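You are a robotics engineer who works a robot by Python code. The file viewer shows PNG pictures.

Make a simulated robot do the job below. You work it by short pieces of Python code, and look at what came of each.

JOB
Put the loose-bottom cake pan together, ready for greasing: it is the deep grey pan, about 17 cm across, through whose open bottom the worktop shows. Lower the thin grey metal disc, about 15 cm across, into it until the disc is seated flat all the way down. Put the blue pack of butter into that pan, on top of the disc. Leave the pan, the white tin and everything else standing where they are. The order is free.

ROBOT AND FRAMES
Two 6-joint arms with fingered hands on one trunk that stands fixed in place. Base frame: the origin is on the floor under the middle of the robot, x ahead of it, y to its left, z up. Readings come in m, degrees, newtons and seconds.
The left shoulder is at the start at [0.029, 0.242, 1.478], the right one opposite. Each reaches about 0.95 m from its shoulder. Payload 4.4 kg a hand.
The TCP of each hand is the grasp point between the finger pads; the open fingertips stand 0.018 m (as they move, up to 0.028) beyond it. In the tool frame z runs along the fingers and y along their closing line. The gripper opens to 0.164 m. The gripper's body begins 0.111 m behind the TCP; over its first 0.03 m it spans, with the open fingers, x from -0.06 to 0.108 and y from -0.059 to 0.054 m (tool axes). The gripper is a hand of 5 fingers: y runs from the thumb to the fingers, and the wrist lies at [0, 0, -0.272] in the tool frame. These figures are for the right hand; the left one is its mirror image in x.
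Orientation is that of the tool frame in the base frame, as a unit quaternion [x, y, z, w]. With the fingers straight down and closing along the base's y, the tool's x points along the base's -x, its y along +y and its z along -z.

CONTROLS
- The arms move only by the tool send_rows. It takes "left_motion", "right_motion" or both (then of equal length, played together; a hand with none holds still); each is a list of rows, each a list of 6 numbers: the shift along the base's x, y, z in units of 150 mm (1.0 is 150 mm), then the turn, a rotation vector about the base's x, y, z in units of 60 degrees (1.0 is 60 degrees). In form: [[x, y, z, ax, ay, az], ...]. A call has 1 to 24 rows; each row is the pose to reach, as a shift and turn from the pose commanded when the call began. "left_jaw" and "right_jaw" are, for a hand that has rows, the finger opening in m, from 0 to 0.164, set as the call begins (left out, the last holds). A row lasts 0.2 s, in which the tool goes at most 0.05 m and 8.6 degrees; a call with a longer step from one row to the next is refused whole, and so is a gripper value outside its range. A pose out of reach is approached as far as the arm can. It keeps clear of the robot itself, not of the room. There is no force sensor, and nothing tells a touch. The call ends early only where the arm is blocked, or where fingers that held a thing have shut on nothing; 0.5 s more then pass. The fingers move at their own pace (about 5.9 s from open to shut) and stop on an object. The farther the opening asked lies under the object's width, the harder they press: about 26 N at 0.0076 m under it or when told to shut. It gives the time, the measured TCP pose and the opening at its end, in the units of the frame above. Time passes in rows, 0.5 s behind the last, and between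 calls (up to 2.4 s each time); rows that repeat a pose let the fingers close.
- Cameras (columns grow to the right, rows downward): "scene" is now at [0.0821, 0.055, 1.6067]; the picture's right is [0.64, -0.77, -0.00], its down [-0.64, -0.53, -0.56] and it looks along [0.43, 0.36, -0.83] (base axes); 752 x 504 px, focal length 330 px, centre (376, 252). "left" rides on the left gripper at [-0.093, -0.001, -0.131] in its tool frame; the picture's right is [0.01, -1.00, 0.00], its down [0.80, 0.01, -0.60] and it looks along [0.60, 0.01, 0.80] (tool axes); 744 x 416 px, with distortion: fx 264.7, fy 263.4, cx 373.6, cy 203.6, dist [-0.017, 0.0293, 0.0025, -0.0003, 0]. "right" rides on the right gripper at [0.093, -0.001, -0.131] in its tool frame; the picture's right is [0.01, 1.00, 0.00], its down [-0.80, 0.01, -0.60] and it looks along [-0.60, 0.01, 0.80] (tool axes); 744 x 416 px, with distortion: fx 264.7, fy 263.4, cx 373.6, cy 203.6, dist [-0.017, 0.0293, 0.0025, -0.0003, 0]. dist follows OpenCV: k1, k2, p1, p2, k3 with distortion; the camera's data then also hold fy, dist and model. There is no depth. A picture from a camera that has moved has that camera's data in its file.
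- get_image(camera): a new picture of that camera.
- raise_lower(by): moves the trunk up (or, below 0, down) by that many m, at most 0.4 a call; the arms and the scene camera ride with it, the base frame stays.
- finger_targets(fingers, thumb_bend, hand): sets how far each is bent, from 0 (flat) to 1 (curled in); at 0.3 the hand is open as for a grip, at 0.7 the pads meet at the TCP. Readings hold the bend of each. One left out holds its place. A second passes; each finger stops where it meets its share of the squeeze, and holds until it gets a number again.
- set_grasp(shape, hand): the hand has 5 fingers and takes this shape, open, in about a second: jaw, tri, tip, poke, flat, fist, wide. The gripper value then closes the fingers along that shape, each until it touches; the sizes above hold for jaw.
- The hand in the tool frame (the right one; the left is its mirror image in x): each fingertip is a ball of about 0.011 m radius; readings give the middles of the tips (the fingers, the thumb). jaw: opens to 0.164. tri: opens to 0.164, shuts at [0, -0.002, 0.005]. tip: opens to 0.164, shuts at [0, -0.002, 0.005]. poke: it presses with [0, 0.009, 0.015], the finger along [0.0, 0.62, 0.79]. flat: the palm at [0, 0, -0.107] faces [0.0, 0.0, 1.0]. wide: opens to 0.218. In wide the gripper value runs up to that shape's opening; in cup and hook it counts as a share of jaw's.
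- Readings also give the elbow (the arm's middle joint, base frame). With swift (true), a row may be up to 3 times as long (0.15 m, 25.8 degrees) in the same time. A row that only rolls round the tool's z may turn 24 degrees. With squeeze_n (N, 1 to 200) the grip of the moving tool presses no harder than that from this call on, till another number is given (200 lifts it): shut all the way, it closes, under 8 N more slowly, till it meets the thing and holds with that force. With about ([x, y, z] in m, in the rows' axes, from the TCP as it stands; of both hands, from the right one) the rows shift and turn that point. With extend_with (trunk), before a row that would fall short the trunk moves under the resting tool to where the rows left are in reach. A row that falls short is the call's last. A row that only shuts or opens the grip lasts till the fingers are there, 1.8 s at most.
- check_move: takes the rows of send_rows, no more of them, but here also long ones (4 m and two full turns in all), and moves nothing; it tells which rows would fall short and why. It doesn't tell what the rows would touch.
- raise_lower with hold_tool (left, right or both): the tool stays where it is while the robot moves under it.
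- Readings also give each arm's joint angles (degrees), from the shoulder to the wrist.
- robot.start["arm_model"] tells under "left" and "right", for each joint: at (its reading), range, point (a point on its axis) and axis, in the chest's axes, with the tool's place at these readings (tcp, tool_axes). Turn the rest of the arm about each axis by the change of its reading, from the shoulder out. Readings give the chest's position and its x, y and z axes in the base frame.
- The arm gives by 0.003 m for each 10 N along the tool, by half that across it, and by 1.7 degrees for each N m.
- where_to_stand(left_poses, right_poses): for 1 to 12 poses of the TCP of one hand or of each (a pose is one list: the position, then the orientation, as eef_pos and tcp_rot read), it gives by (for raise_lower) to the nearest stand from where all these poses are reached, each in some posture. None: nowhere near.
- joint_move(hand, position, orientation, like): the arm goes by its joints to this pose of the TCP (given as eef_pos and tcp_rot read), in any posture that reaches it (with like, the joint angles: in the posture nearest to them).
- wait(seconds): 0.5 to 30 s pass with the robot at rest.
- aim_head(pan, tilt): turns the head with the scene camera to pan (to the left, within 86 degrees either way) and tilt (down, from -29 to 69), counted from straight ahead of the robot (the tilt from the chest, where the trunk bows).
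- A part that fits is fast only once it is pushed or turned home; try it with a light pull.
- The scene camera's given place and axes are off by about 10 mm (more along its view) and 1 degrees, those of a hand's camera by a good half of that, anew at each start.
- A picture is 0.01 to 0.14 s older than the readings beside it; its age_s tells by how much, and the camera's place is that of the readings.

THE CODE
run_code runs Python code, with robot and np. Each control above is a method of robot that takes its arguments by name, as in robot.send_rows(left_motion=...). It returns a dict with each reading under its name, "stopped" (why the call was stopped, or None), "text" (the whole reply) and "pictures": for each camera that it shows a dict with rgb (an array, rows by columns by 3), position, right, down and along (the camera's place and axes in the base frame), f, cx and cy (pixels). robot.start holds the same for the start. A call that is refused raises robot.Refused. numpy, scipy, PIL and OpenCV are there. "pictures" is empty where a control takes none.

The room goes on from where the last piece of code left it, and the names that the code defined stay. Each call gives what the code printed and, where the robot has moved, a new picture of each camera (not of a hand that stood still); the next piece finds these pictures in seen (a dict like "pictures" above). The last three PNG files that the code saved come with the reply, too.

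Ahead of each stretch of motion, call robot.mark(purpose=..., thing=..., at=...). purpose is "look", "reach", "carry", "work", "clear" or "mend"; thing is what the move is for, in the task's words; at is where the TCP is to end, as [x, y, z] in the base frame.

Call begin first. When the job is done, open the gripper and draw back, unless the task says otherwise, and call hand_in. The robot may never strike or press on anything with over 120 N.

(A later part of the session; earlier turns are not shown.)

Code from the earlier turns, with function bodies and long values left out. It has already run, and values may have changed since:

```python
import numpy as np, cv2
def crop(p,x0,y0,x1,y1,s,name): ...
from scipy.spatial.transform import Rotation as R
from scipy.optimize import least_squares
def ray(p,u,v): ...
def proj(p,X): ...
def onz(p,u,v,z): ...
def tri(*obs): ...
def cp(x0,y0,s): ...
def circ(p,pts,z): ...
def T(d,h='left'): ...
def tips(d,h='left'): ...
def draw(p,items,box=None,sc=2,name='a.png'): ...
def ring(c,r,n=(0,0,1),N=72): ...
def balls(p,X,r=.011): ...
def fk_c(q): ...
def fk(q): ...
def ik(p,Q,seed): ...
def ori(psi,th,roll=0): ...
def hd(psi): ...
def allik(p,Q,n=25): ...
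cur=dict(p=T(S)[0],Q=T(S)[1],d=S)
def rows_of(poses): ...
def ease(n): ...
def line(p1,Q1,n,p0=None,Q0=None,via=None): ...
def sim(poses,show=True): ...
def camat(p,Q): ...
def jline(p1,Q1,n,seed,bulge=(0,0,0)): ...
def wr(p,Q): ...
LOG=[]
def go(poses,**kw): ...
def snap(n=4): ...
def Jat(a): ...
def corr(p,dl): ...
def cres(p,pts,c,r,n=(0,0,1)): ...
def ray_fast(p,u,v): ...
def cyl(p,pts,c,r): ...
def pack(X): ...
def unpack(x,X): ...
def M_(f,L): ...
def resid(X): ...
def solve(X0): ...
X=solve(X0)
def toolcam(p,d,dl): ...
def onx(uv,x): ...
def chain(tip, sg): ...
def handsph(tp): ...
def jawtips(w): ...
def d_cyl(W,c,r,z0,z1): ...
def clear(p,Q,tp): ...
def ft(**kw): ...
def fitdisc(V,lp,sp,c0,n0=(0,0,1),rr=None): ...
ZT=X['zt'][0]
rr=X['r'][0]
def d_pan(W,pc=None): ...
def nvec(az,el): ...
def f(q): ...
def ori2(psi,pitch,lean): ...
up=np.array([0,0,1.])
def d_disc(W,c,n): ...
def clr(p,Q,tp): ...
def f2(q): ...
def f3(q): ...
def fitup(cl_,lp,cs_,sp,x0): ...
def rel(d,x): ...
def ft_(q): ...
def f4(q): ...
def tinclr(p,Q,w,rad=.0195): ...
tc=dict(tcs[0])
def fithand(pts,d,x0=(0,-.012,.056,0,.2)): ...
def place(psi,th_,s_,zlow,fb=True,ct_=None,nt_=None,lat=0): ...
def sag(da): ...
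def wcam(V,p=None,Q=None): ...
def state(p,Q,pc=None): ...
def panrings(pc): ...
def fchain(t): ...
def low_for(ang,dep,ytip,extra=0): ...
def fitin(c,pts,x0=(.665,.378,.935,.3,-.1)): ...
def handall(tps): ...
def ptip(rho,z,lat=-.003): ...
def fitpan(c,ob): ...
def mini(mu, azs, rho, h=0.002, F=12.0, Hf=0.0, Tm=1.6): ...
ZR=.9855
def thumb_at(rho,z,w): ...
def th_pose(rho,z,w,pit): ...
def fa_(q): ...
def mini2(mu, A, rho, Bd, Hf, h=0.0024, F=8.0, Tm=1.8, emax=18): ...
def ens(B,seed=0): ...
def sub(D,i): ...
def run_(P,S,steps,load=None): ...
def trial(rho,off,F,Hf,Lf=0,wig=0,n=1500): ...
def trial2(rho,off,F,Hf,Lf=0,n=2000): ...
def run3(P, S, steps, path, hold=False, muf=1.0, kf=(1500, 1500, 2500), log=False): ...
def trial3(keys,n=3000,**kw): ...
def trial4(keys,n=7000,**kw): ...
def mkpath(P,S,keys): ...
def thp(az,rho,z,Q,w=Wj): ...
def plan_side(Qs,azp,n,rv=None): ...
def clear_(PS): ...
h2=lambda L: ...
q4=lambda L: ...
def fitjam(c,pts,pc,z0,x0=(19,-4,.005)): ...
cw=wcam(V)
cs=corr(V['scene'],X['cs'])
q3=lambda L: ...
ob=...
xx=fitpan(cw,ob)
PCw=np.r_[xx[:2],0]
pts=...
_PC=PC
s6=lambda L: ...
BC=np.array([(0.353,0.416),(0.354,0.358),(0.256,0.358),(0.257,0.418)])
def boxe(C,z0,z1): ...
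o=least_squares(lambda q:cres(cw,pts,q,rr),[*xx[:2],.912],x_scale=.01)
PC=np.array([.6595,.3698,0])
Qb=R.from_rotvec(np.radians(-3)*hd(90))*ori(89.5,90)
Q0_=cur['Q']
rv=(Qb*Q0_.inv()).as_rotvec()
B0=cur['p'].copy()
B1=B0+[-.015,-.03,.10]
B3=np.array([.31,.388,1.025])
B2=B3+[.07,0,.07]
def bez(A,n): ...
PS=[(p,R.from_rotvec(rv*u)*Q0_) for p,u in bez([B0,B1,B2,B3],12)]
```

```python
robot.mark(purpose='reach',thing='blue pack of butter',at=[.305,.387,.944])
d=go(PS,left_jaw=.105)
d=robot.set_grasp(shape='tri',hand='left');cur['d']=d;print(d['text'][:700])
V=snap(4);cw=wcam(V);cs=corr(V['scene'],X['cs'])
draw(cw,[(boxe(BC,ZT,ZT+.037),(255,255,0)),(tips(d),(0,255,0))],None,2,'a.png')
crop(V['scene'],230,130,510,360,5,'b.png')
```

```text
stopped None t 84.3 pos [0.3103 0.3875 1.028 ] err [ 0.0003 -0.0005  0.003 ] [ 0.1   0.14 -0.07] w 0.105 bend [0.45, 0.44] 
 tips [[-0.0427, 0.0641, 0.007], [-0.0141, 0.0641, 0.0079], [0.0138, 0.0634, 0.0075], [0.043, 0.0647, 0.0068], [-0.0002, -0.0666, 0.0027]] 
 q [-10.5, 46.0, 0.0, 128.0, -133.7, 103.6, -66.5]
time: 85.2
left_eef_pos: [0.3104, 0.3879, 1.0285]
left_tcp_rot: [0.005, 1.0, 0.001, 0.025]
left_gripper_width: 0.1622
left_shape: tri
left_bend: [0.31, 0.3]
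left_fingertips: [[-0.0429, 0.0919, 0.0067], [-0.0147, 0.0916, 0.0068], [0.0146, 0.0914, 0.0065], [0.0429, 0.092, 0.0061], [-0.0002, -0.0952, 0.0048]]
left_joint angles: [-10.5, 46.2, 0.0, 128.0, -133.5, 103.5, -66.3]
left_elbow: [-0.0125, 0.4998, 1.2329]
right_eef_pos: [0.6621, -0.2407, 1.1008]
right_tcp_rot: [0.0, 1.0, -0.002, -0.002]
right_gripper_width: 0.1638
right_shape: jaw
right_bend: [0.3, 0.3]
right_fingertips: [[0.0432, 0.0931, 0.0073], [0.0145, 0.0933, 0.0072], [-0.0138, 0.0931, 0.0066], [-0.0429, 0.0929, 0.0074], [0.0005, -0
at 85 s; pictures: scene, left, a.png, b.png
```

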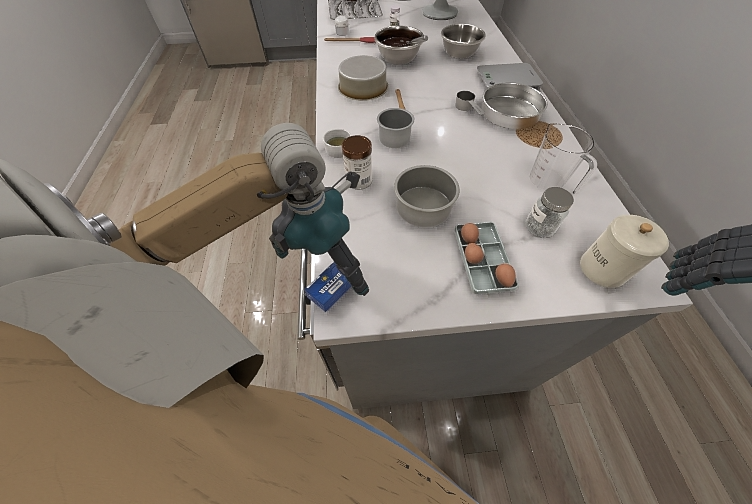

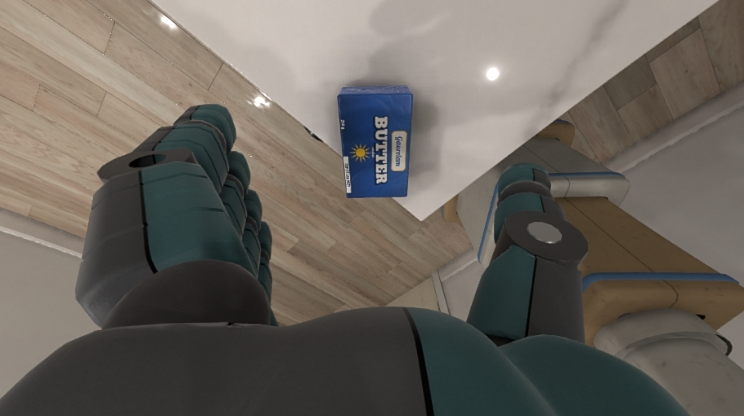

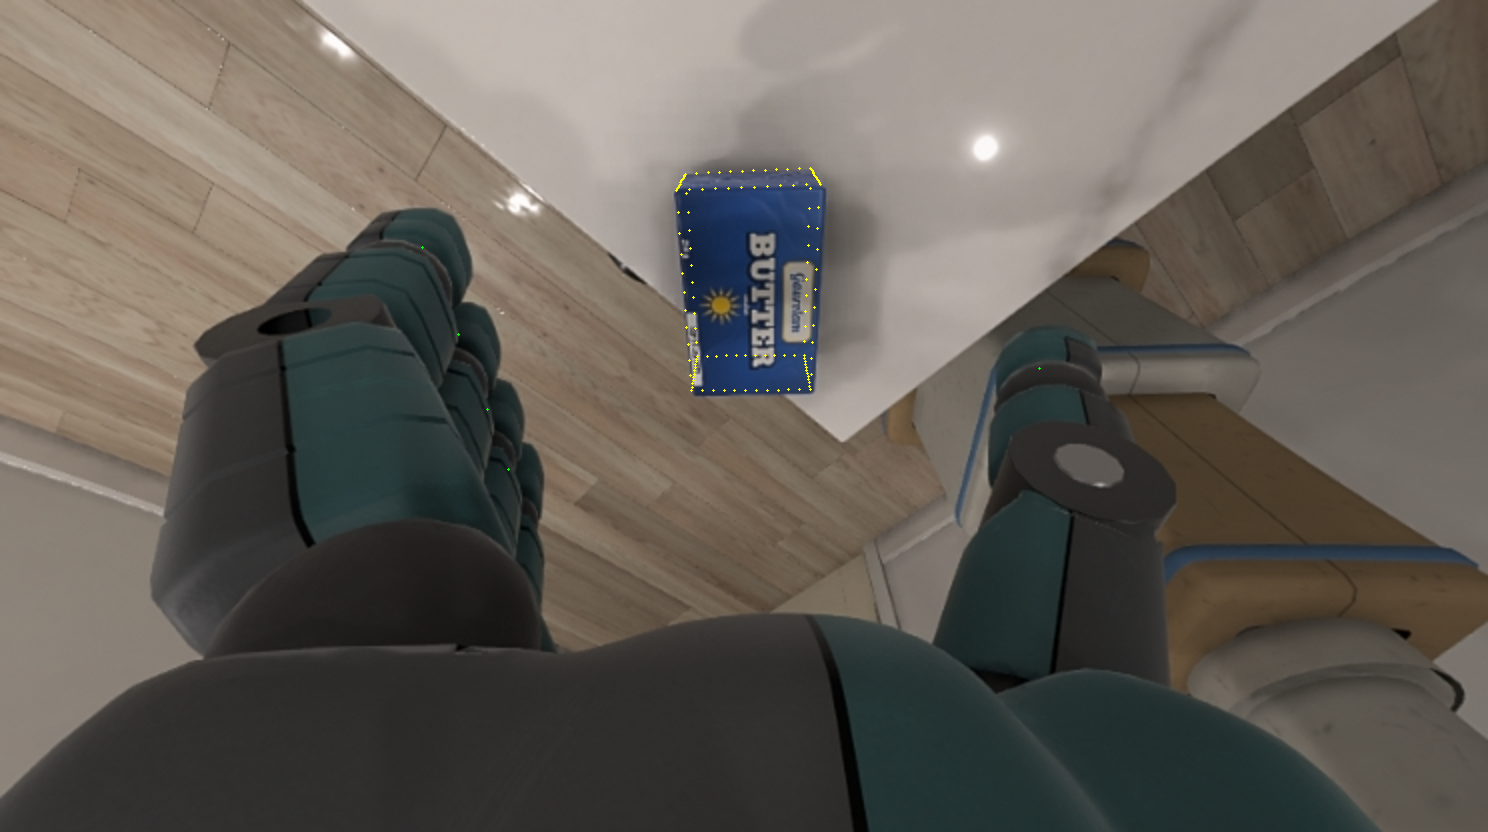

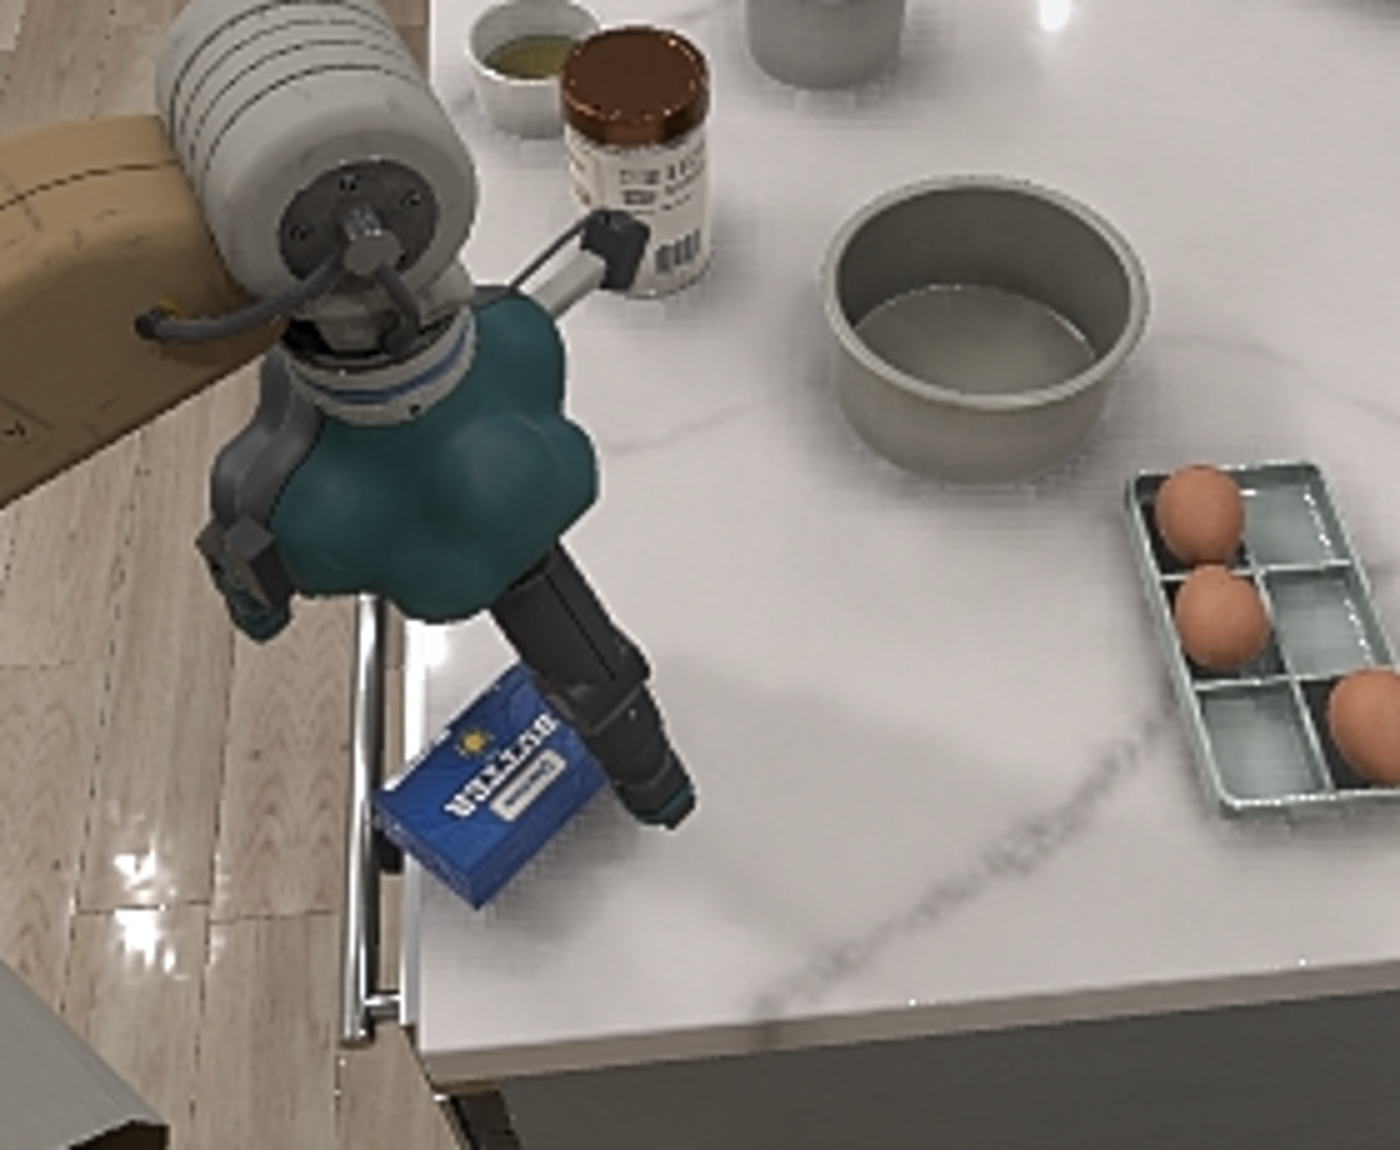

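```python
crop(V['left'],320,70,430,215,8,'a.png')
```

```text
at 85 s; pictures: a.png
```

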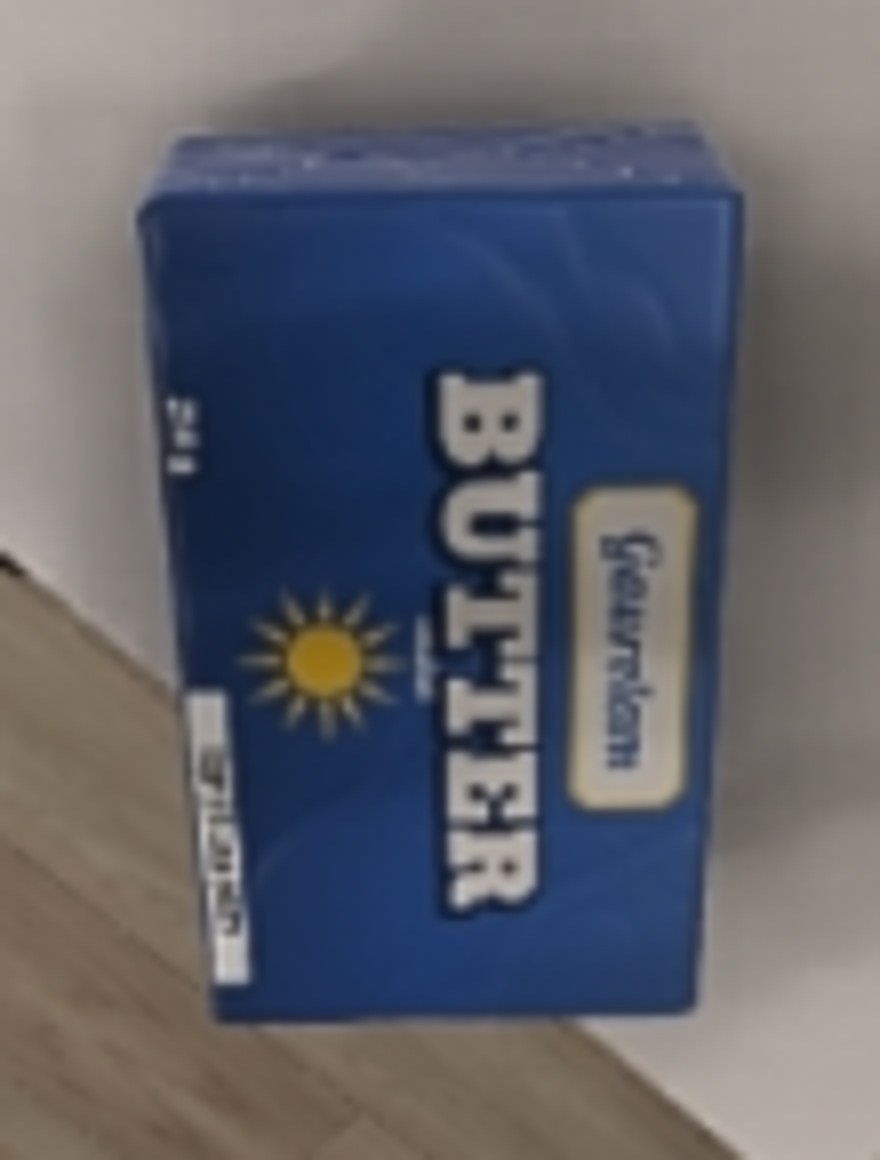

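```python
uw_=np.array([(136,200),(746,190),(697,1014),(212,1024),(178,138),(698,122)])/8+[319.5,69.5]
cs0=corr(LOG[-2]['scene'],X['cs']);us_=np.array([(543,162),(734,298),(430,600),(238,443),(744,380),(452,674)])/10+[279.5,244.5]
def bx(q):
    c=np.r_[q[:2],0];a,b=hd(q[2])*q[3]/2,hd(q[2]+90)*q[4]/2;C=np.array([c+a+b,c+a-b,c-a-b,c-a+b]);return C+up*q[5],C+up*q[6]
def fb(q):
    t_,b_=bx(q);return np.r_[(proj(cw,np.r_[t_,b_[:2]])-uw_).ravel(),(proj(cs0,np.r_[t_,b_[1:3]])-us_).ravel()]
o=least_squares(fb,[.305,.387,0,.098,.059,.947,.91],x_scale=[.01,.01,1,.01,.01,.01,.01]);print(o.x.round(4),o.fun.round(1));BQ=o.x
print(cur['p'],T(cur['d'])[0],cur['d']['chest position'])
for i in range(3): print(robot.get_image(camera='left').get('left_eef_pos'))
```

```text
[ 0.3043  0.3863 -0.2701  0.0978  0.0604  0.9505  0.9127] [ 0.2  0.4 -0.4  0.  -0.1  0.1  0.2 -0.1 -0.3 -0.5  0.5  0.1  0.  -0.4 -0.   0.1  0.   0.1 -0.   0.   0.1  0.   0.2  0. ]
[0.31  0.388 1.025] [0.3104 0.3879 1.0285] [0.0081, 0.002, 1.4745]
None
None
None
at 85 s; pictures: none, as the robot has not moved
```

```python
d=go(line([.304,.3876,.944],Qb,10,via=[.304,.3876,.99]),left_jaw=.074,squeeze_n=14)
V=snap(2);cw=wcam(V)
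draw(cw,[(np.concatenate(bx(BQ)),(255,255,0)),(tips(d),(0,255,0))],None,2,'a.png')
```

```text
stopped None t 88.4 pos [0.3029 0.3888 0.9457] err [-0.0011  0.0012  0.0017] [ 0.1   0.14 -0.07] w 0.0732 bend [0.52, 0.52] 
 tips [[-0.0425, 0.0477, 0.0064], [-0.014, 0.0487, 0.0068], [0.0134, 0.0476, 0.0068], [0.0421, 0.0483, 0.0062], [-0.0006, -0.0509, 0.0042]] 
 q [-14.4, 33.2, 0.0, 119.2, -147.6, 97.7, -79.0]
at 88 s; pictures: scene, left, a.png
```

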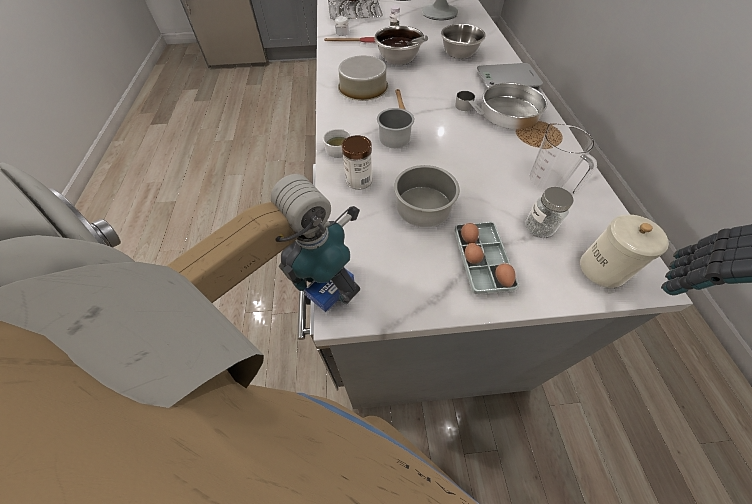

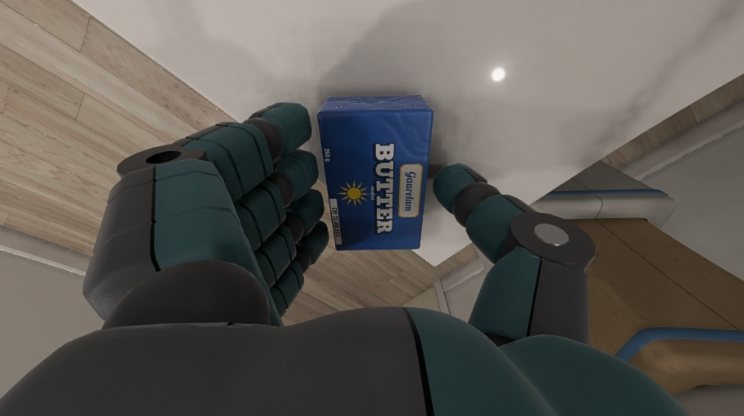

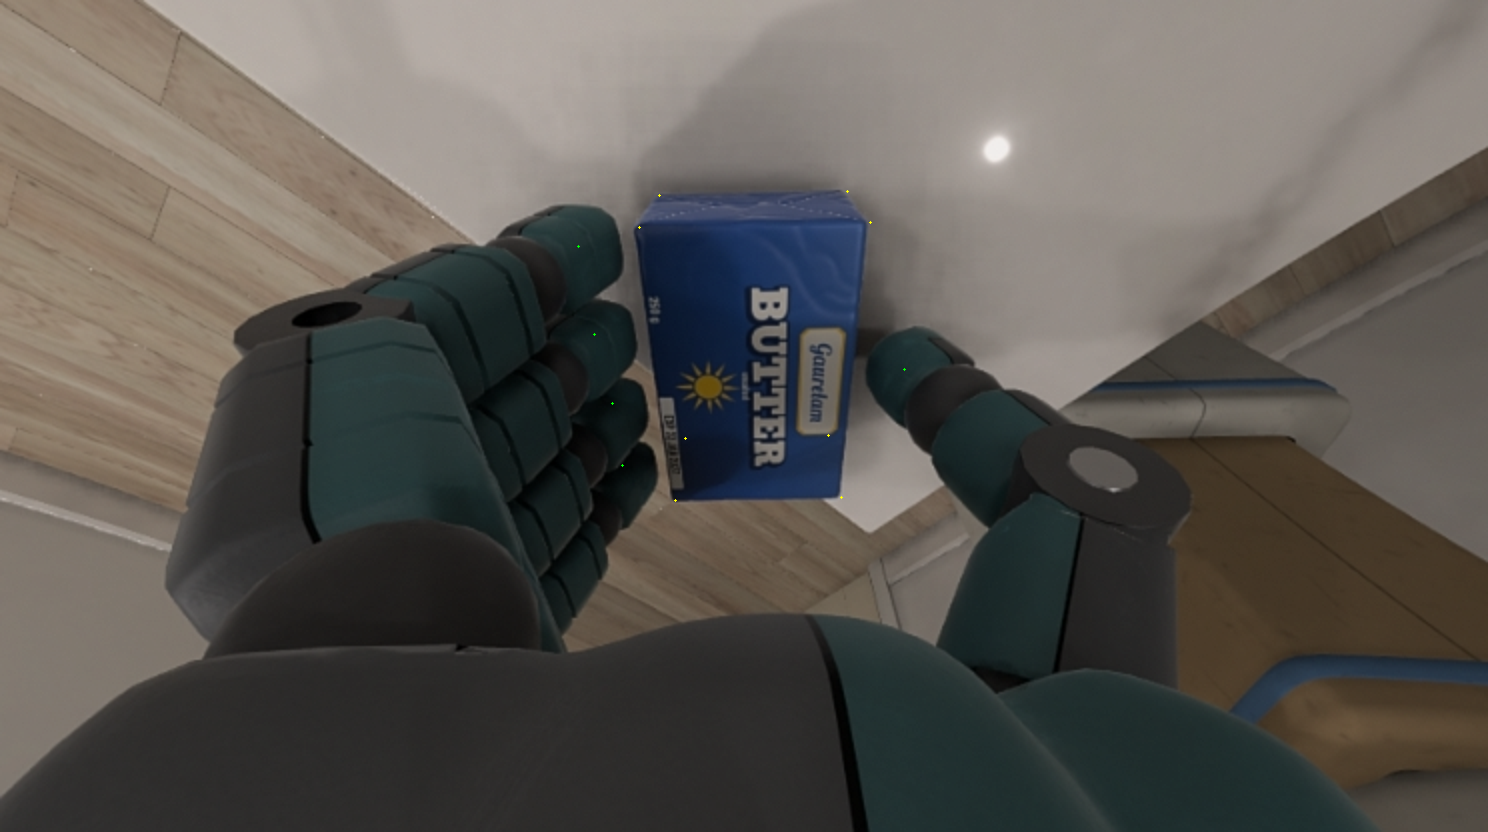

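```python
for l in LOG[13:24]: print(l['d']['time'],np.array(l['d']['left_fingertips'])[:,1],np.array(l['d']['left_fingertips'])[:,2])
crop(V['left'],100,80,340,280,5,'a.png');crop(V['left'],410,140,620,320,6,'b.png')
def onx(u,v,x):
    o=least_squares(lambda q:proj(tc,np.array([[x,*q]]))[0]-[u,v],[0,-.02],x_scale=.01);return o.x.round(4)
print(onx(163,156,-.055),onx(551,234,-.0135))
```

```text
30.3 [ 0.0144  0.0149  0.0154  0.015  -0.0182] [0.0065 0.0064 0.0067 0.0068 0.0047]
32.4 [ 0.0099  0.0102  0.0101  0.0098 -0.0136] [0.0058 0.0069 0.0067 0.0058 0.0018]
33.5 [ 0.0099  0.0102  0.0101  0.0098 -0.0121] [0.0058 0.0069 0.0067 0.0058 0.0031]
40.8 [ 0.0091  0.0084  0.0096  0.0087 -0.0121] [0.0063 0.0068 0.006  0.0061 0.0031]
43.0 [ 0.0091  0.0084  0.0096  0.0087 -0.0121] [0.0063 0.0068 0.006  0.0061 0.0031]
44.3 [ 0.0091  0.0084  0.0096  0.0087 -0.0121] [0.0063 0.0068 0.006  0.0061 0.0031]
45.6 [ 0.0091  0.0084  0.0096  0.0087 -0.038 ] [0.0063 0.0068 0.006  0.0061 0.0026]
48.0 [ 0.0094  0.0097  0.0102  0.0099 -0.0413] [0.0058 0.006  0.0061 0.0059 0.0034]
51.8 [ 0.0055  0.006   0.0061  0.0053 -0.0125] [0.0058 0.006  0.0053 0.006  0.0036]
53.2 [ 0.005   0.005   0.0047  0.0058 -0.0125] [0.0053 0.0049 0.0056 0.0051 0.0036]
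57.6 [ 0.0307  0.0305  0.0314  0.0309 -0.0346] [0.0062 0.0057 0.0064 0.0062 0.0032]
[ 0.0701 -0.0603] [-0.0771 -0.0574]
at 88 s; pictures: a.png, b.png
```

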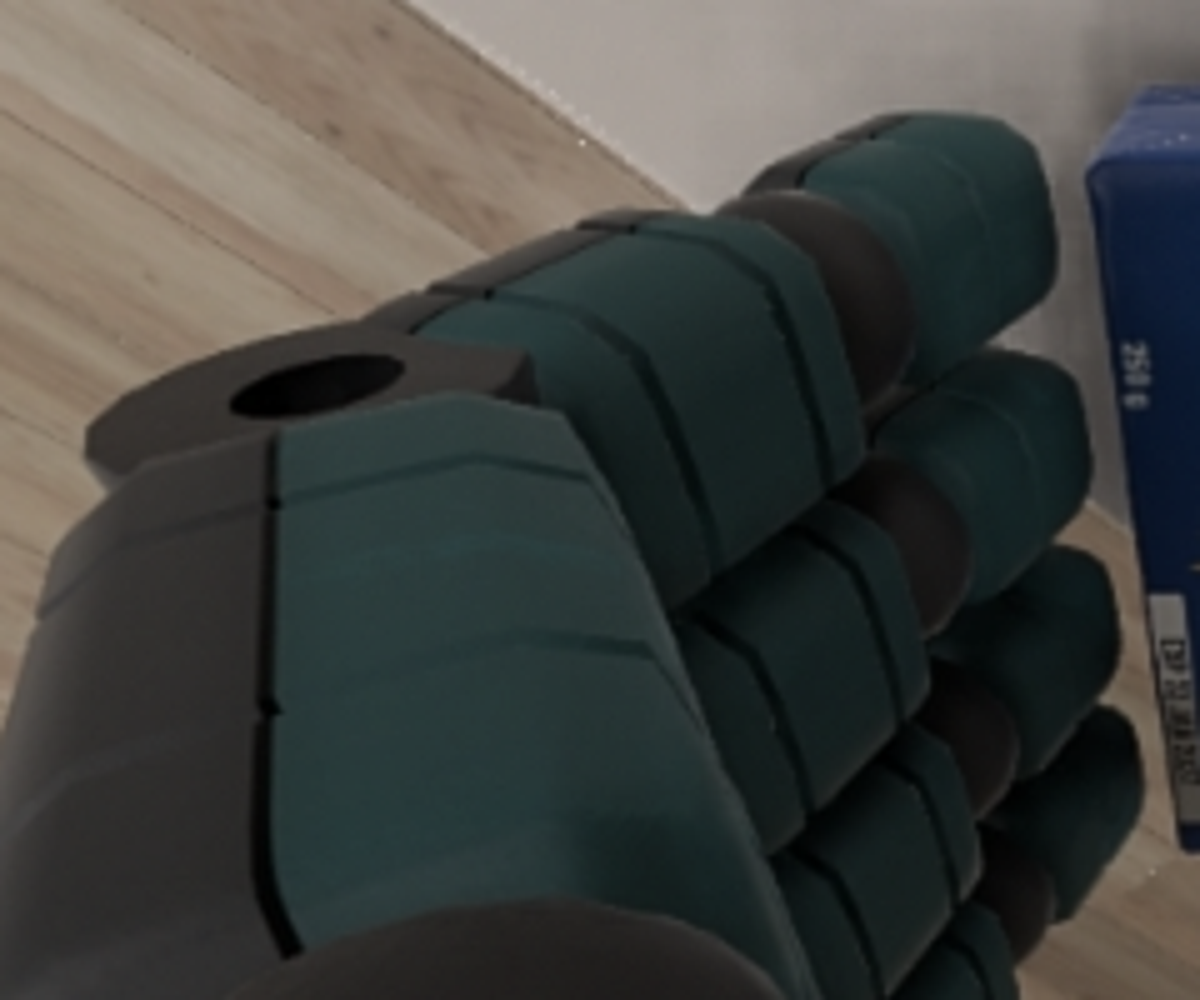

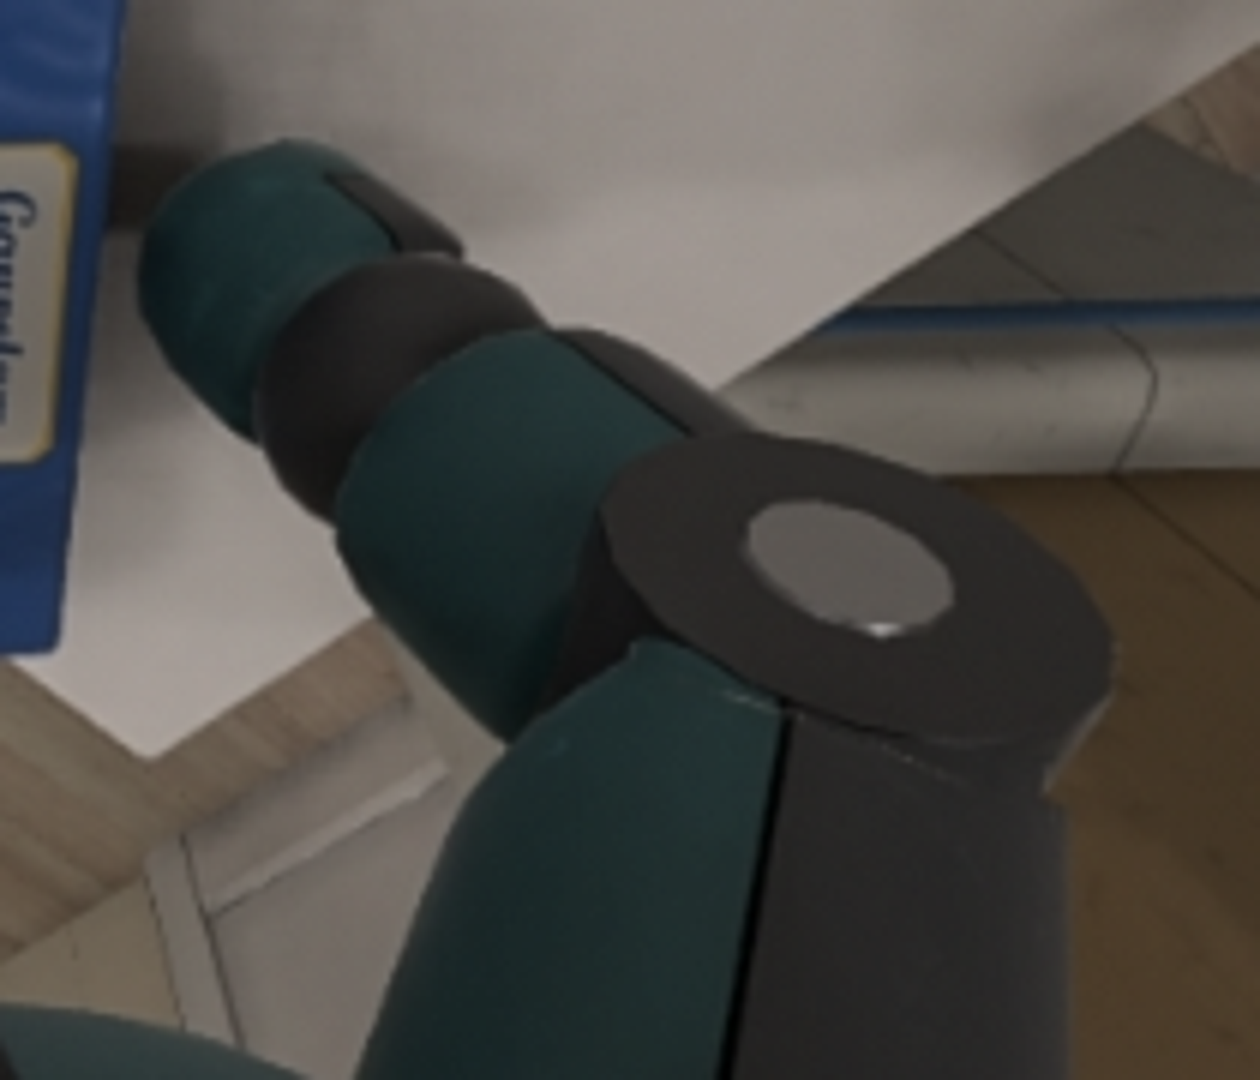

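```python
d=go(line(cur['p']+[.0005,-.0007,.0025],Qb,4),left_jaw=.052,squeeze_n=14)
V=snap(2);print(d['text'][:300])
```

```text
stopped None t 90.3 pos [0.3044 0.3856 0.9454] err [-0.0001 -0.0013 -0.0011] [-0.01  0.14 -0.07] w 0.0574 bend [0.56, 0.56] 
 tips [[-0.0424, 0.0399, 0.0071], [-0.0132, 0.0404, 0.0073], [0.014, 0.04, 0.0062], [0.0433, 0.0401, 0.0069], [-0.0008, -0.0421, 0.002]] 
 q [-14.1, 32.9, 0.0, 119.4, -147.7, 98.2, -78.9]
time: 90.3
left_eef_pos: [0.3044, 0.3856, 0.9454]
left_tcp_rot: [0.005, 1.0, 0.0, 0.025]
left_gripper_width: 0.0574
left_shape: tri
left_bend: [0.56, 0.56]
left_fingertips: [[-0.0424, 0.0399, 0.0071], [-0.0132, 0.0404, 0.0073], [0.014, 0.04, 0.0062], [0.0433, 0.0401, 0.0069], [-0.0008, -0.0421, 0.00
at 90 s; pictures: scene, left
```

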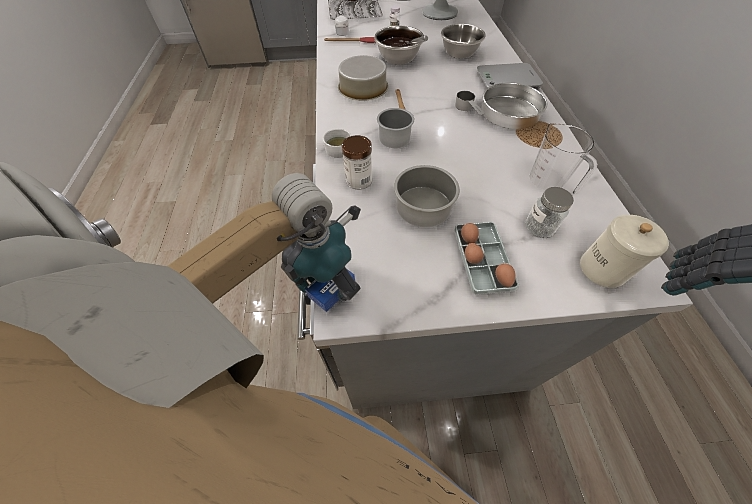

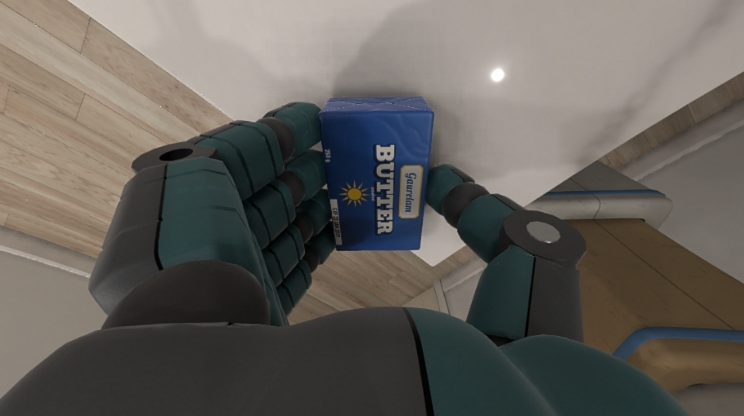

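```python
B0=cur['p'].copy();B3=np.array([PC[0],PC[1]-.0075,1.03])
PS=[(p,Qb) for p,u in bez([B0,B0+[.015,-.005,.125],B3+[-.05,0,.065],B3],15)]
print(np.array([p for p,_ in PS]).round(3));ck=robot.check_move(left_motion=rows_of(PS))['text'];print(ck[:100])
assert ck.startswith('every row')
robot.mark(purpose='carry',thing='blue pack of butter',at=[float(B3[0]),float(B3[1]),.971])
d=go(PS)
V=snap(4);cw=wcam(V);cs=corr(V['scene'],X['cs'])
draw(cw,[(ring(np.r_[PC[:2],ZR],.086,up,120),(255,0,0)),(tips(d),(0,255,0))],(190,0,570,330),4,'a.png')
crop(V['scene'],350,110,510,250,6,'b.png')
```

```text
[[0.308 0.386 0.962]
 [0.316 0.385 0.981]
 [0.332 0.383 1.   ]
 [0.353 0.381 1.018]
 [0.38  0.379 1.033]
 [0.411 0.377 1.045]
 [0.445 0.374 1.055]
 [0.48  0.372 1.061]
 [0.514 0.37  1.065]
 [0.548 0.368 1.065]
 [0.579 0.366 1.063]
 [0.606 0.364 1.058]
 [0.63  0.363 1.05 ]
 [0.648 0.363 1.041]
 [0.66  0.362 1.03 ]]
every row is in reach
left fingertips at the last pose, as now bent (base frame): [[0.702, 0.401, 1.
stopped None t 93.8 pos [0.6589 0.3628 1.0293] err [-0.0006  0.0005 -0.0007] [ 0.1   0.36 -0.07] w 0.0574 bend [0.56, 0.56] 
 tips [[-0.0424, 0.0399, 0.0071], [-0.0132, 0.0404, 0.0073], [0.014, 0.04, 0.0062], [0.0433, 0.0401, 0.0069], [-0.0008, -0.0421, 0.002]] 
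 q [45.9, 23.5, 0.0, 52.8, -158.2, 96.5, -91.7]
at 94 s; pictures: scene, left, a.png, b.png
```

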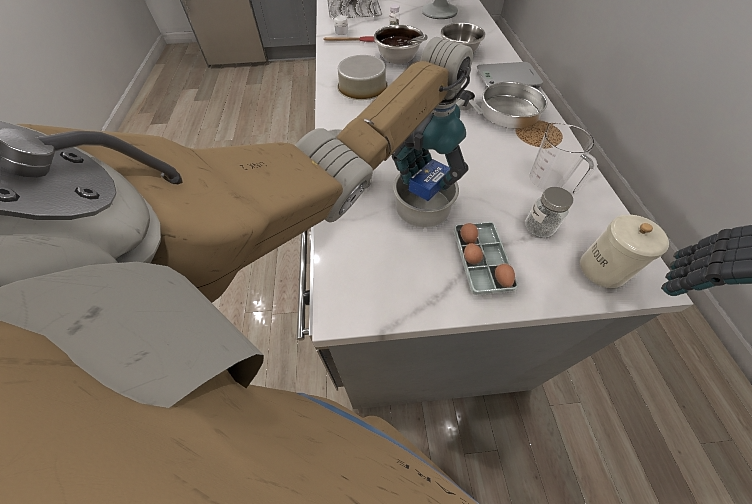

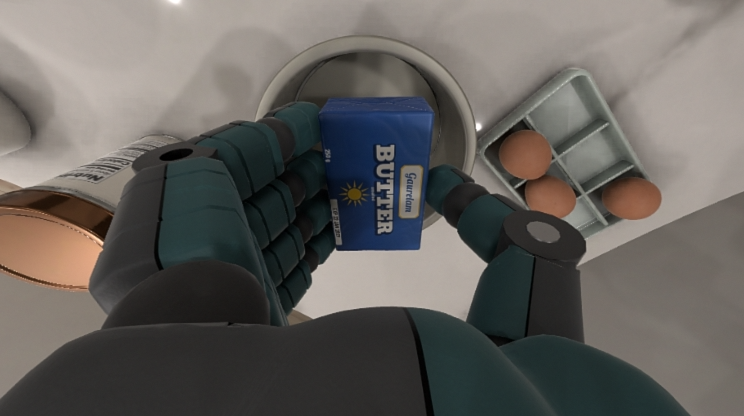

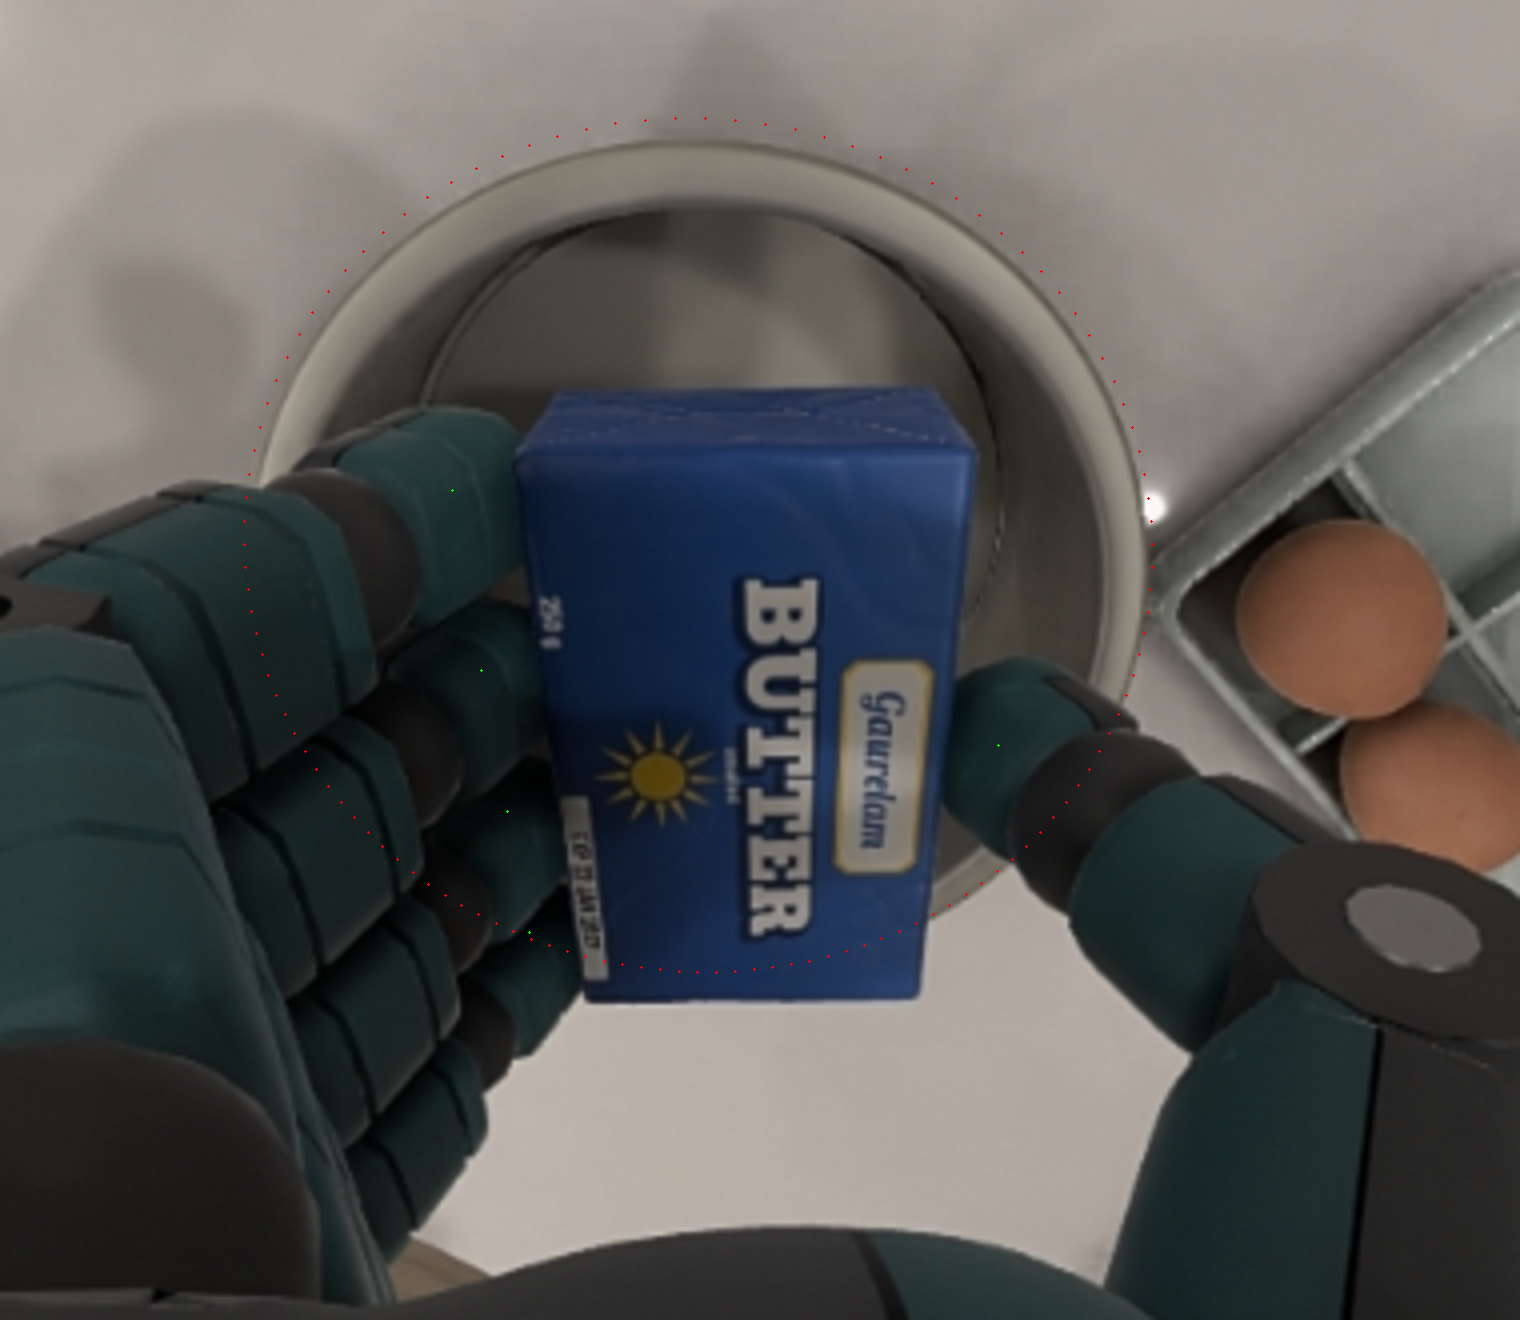

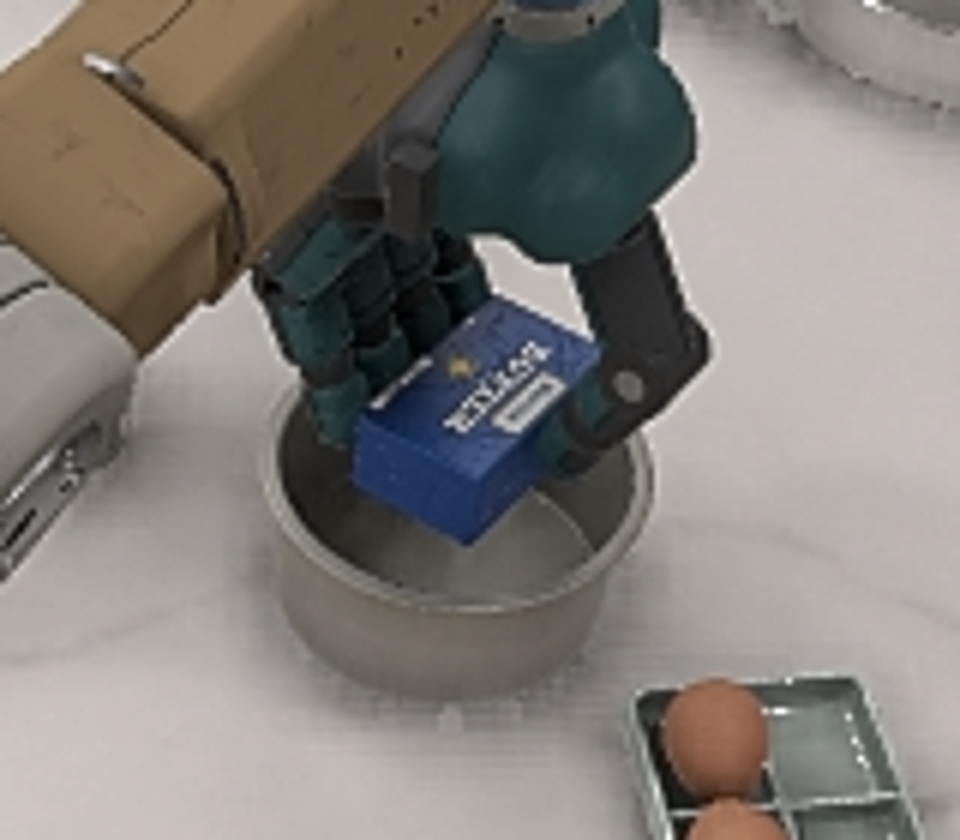

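```python
w4=lambda L:[(190+u/4-.5,v/4-.5) for u,v in L]
ob=dict(rout=w4([(260,482),(290,385),(350,290),(440,208),(560,155),(690,139),(820,156),(940,208),(1040,295),(1108,400),(1143,520),(1143,620),(1125,698),(1005,866),(940,912)]))
xx=fitpan(cw,ob);PCw=np.r_[xx[:2],0];zr_=xx[2]+xx[3]
pm,Qm=T(cur['d']);print(onx(176,154,-.055),onx(543,232,-.0135))
def hmod(dw):
    S=[]
    for k in np.linspace(0,1,30):
        y,z=np.array([.040+dw/2,.007])*(1-k)+np.array([.0665+dw/5,-.059])*k
        for x in (-.047,.047): S.append([x,y+.004,z,.008])
        y,z=np.array([-.0425-dw/2,.003])*(1-k)+np.array([-.0745-dw/5,-.055])*k
        for x in (-.003,.003): S.append([x,y-.003,z+.0015,.009])
    return np.array(S)
Hm=hmod(.007)
def clr(v,dep,tx=0):
    Q=R.from_euler('x',tx,degrees=True)*Qm;W=np.r_[xx[:2]+v,zr_-dep]+Q.apply(Hm[:,:3]);a=.0755-np.linalg.norm(W[:,:2]-xx[:2],axis=1);b=W[:,2]-zr_
    return (np.where(b>0,np.hypot(np.maximum(a,0),b),a)-Hm[:,3]).min()
from scipy.optimize import minimize
for dep in (.005,.01,.015,.02):
    for tx in (0,-3):
        o=minimize(lambda v:-clr(v*1e-3,dep,tx)*1e3,[1,-7.],method='Nelder-Mead');print(dep,tx,o.x.round(1),-o.fun.round(1))
print(pm,zr_)
```

```text
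[0.6571 0.3697 0.9084 0.076  0.0858 0.077  0.077  0.0746 0.065 ] 0.31
[ 0.0667 -0.0589] [-0.0743 -0.056 ]
0.005 0 [ 1.  -8.1] 2.9
0.005 -3 [ 1.2 -9.9] 3.0
0.01 0 [ 1.3 -7.4] 1.2
0.01 -3 [ 1.5 -9.5] 1.3
0.015 0 [ 1.5 -6.7] -0.5
0.015 -3 [ 1.7 -9.1] -0.4
0.02 0 [ 1.8 -6.1] -2.3
0.02 -3 [ 2.  -8.7] -2.1
[0.6589 0.3628 1.0293] 0.9844189388223625
at 94 s; pictures: none, as the robot has not moved
```

```python
d=go(line(cur['p']+[-.0003,.0002,-.060],Qb,7))
V=snap(4);cw=wcam(V);cs=corr(V['scene'],X['cs'])
draw(cw,[(ring(np.r_[PCw[:2],zr_],.0858,up,120),(255,0,0)),(ring(np.r_[PCw[:2],zr_],.0755,up,120),(255,255,0)),(tips(d),(0,255,0))],(160,0,570,350),3,'a.png')
crop(V['scene'],370,135,490,235,9,'b.png')
```

```text
stopped None t 95.5 pos [0.6604 0.3631 0.9702] err [0.0012 0.0006 0.0002] [ 0.1   0.25 -0.07] w 0.0574 bend [0.56, 0.56] 
 tips [[-0.0424, 0.0399, 0.0071], [-0.0132, 0.0404, 0.0073], [0.014, 0.04, 0.0062], [0.0433, 0.0401, 0.0069], [-0.0008, -0.0421, 0.002]] 
 q [46.1, 21.5, 0.0, 42.7, -159.7, 86.6, -94.0]
at 96 s; pictures: scene, left, a.png, b.png
```

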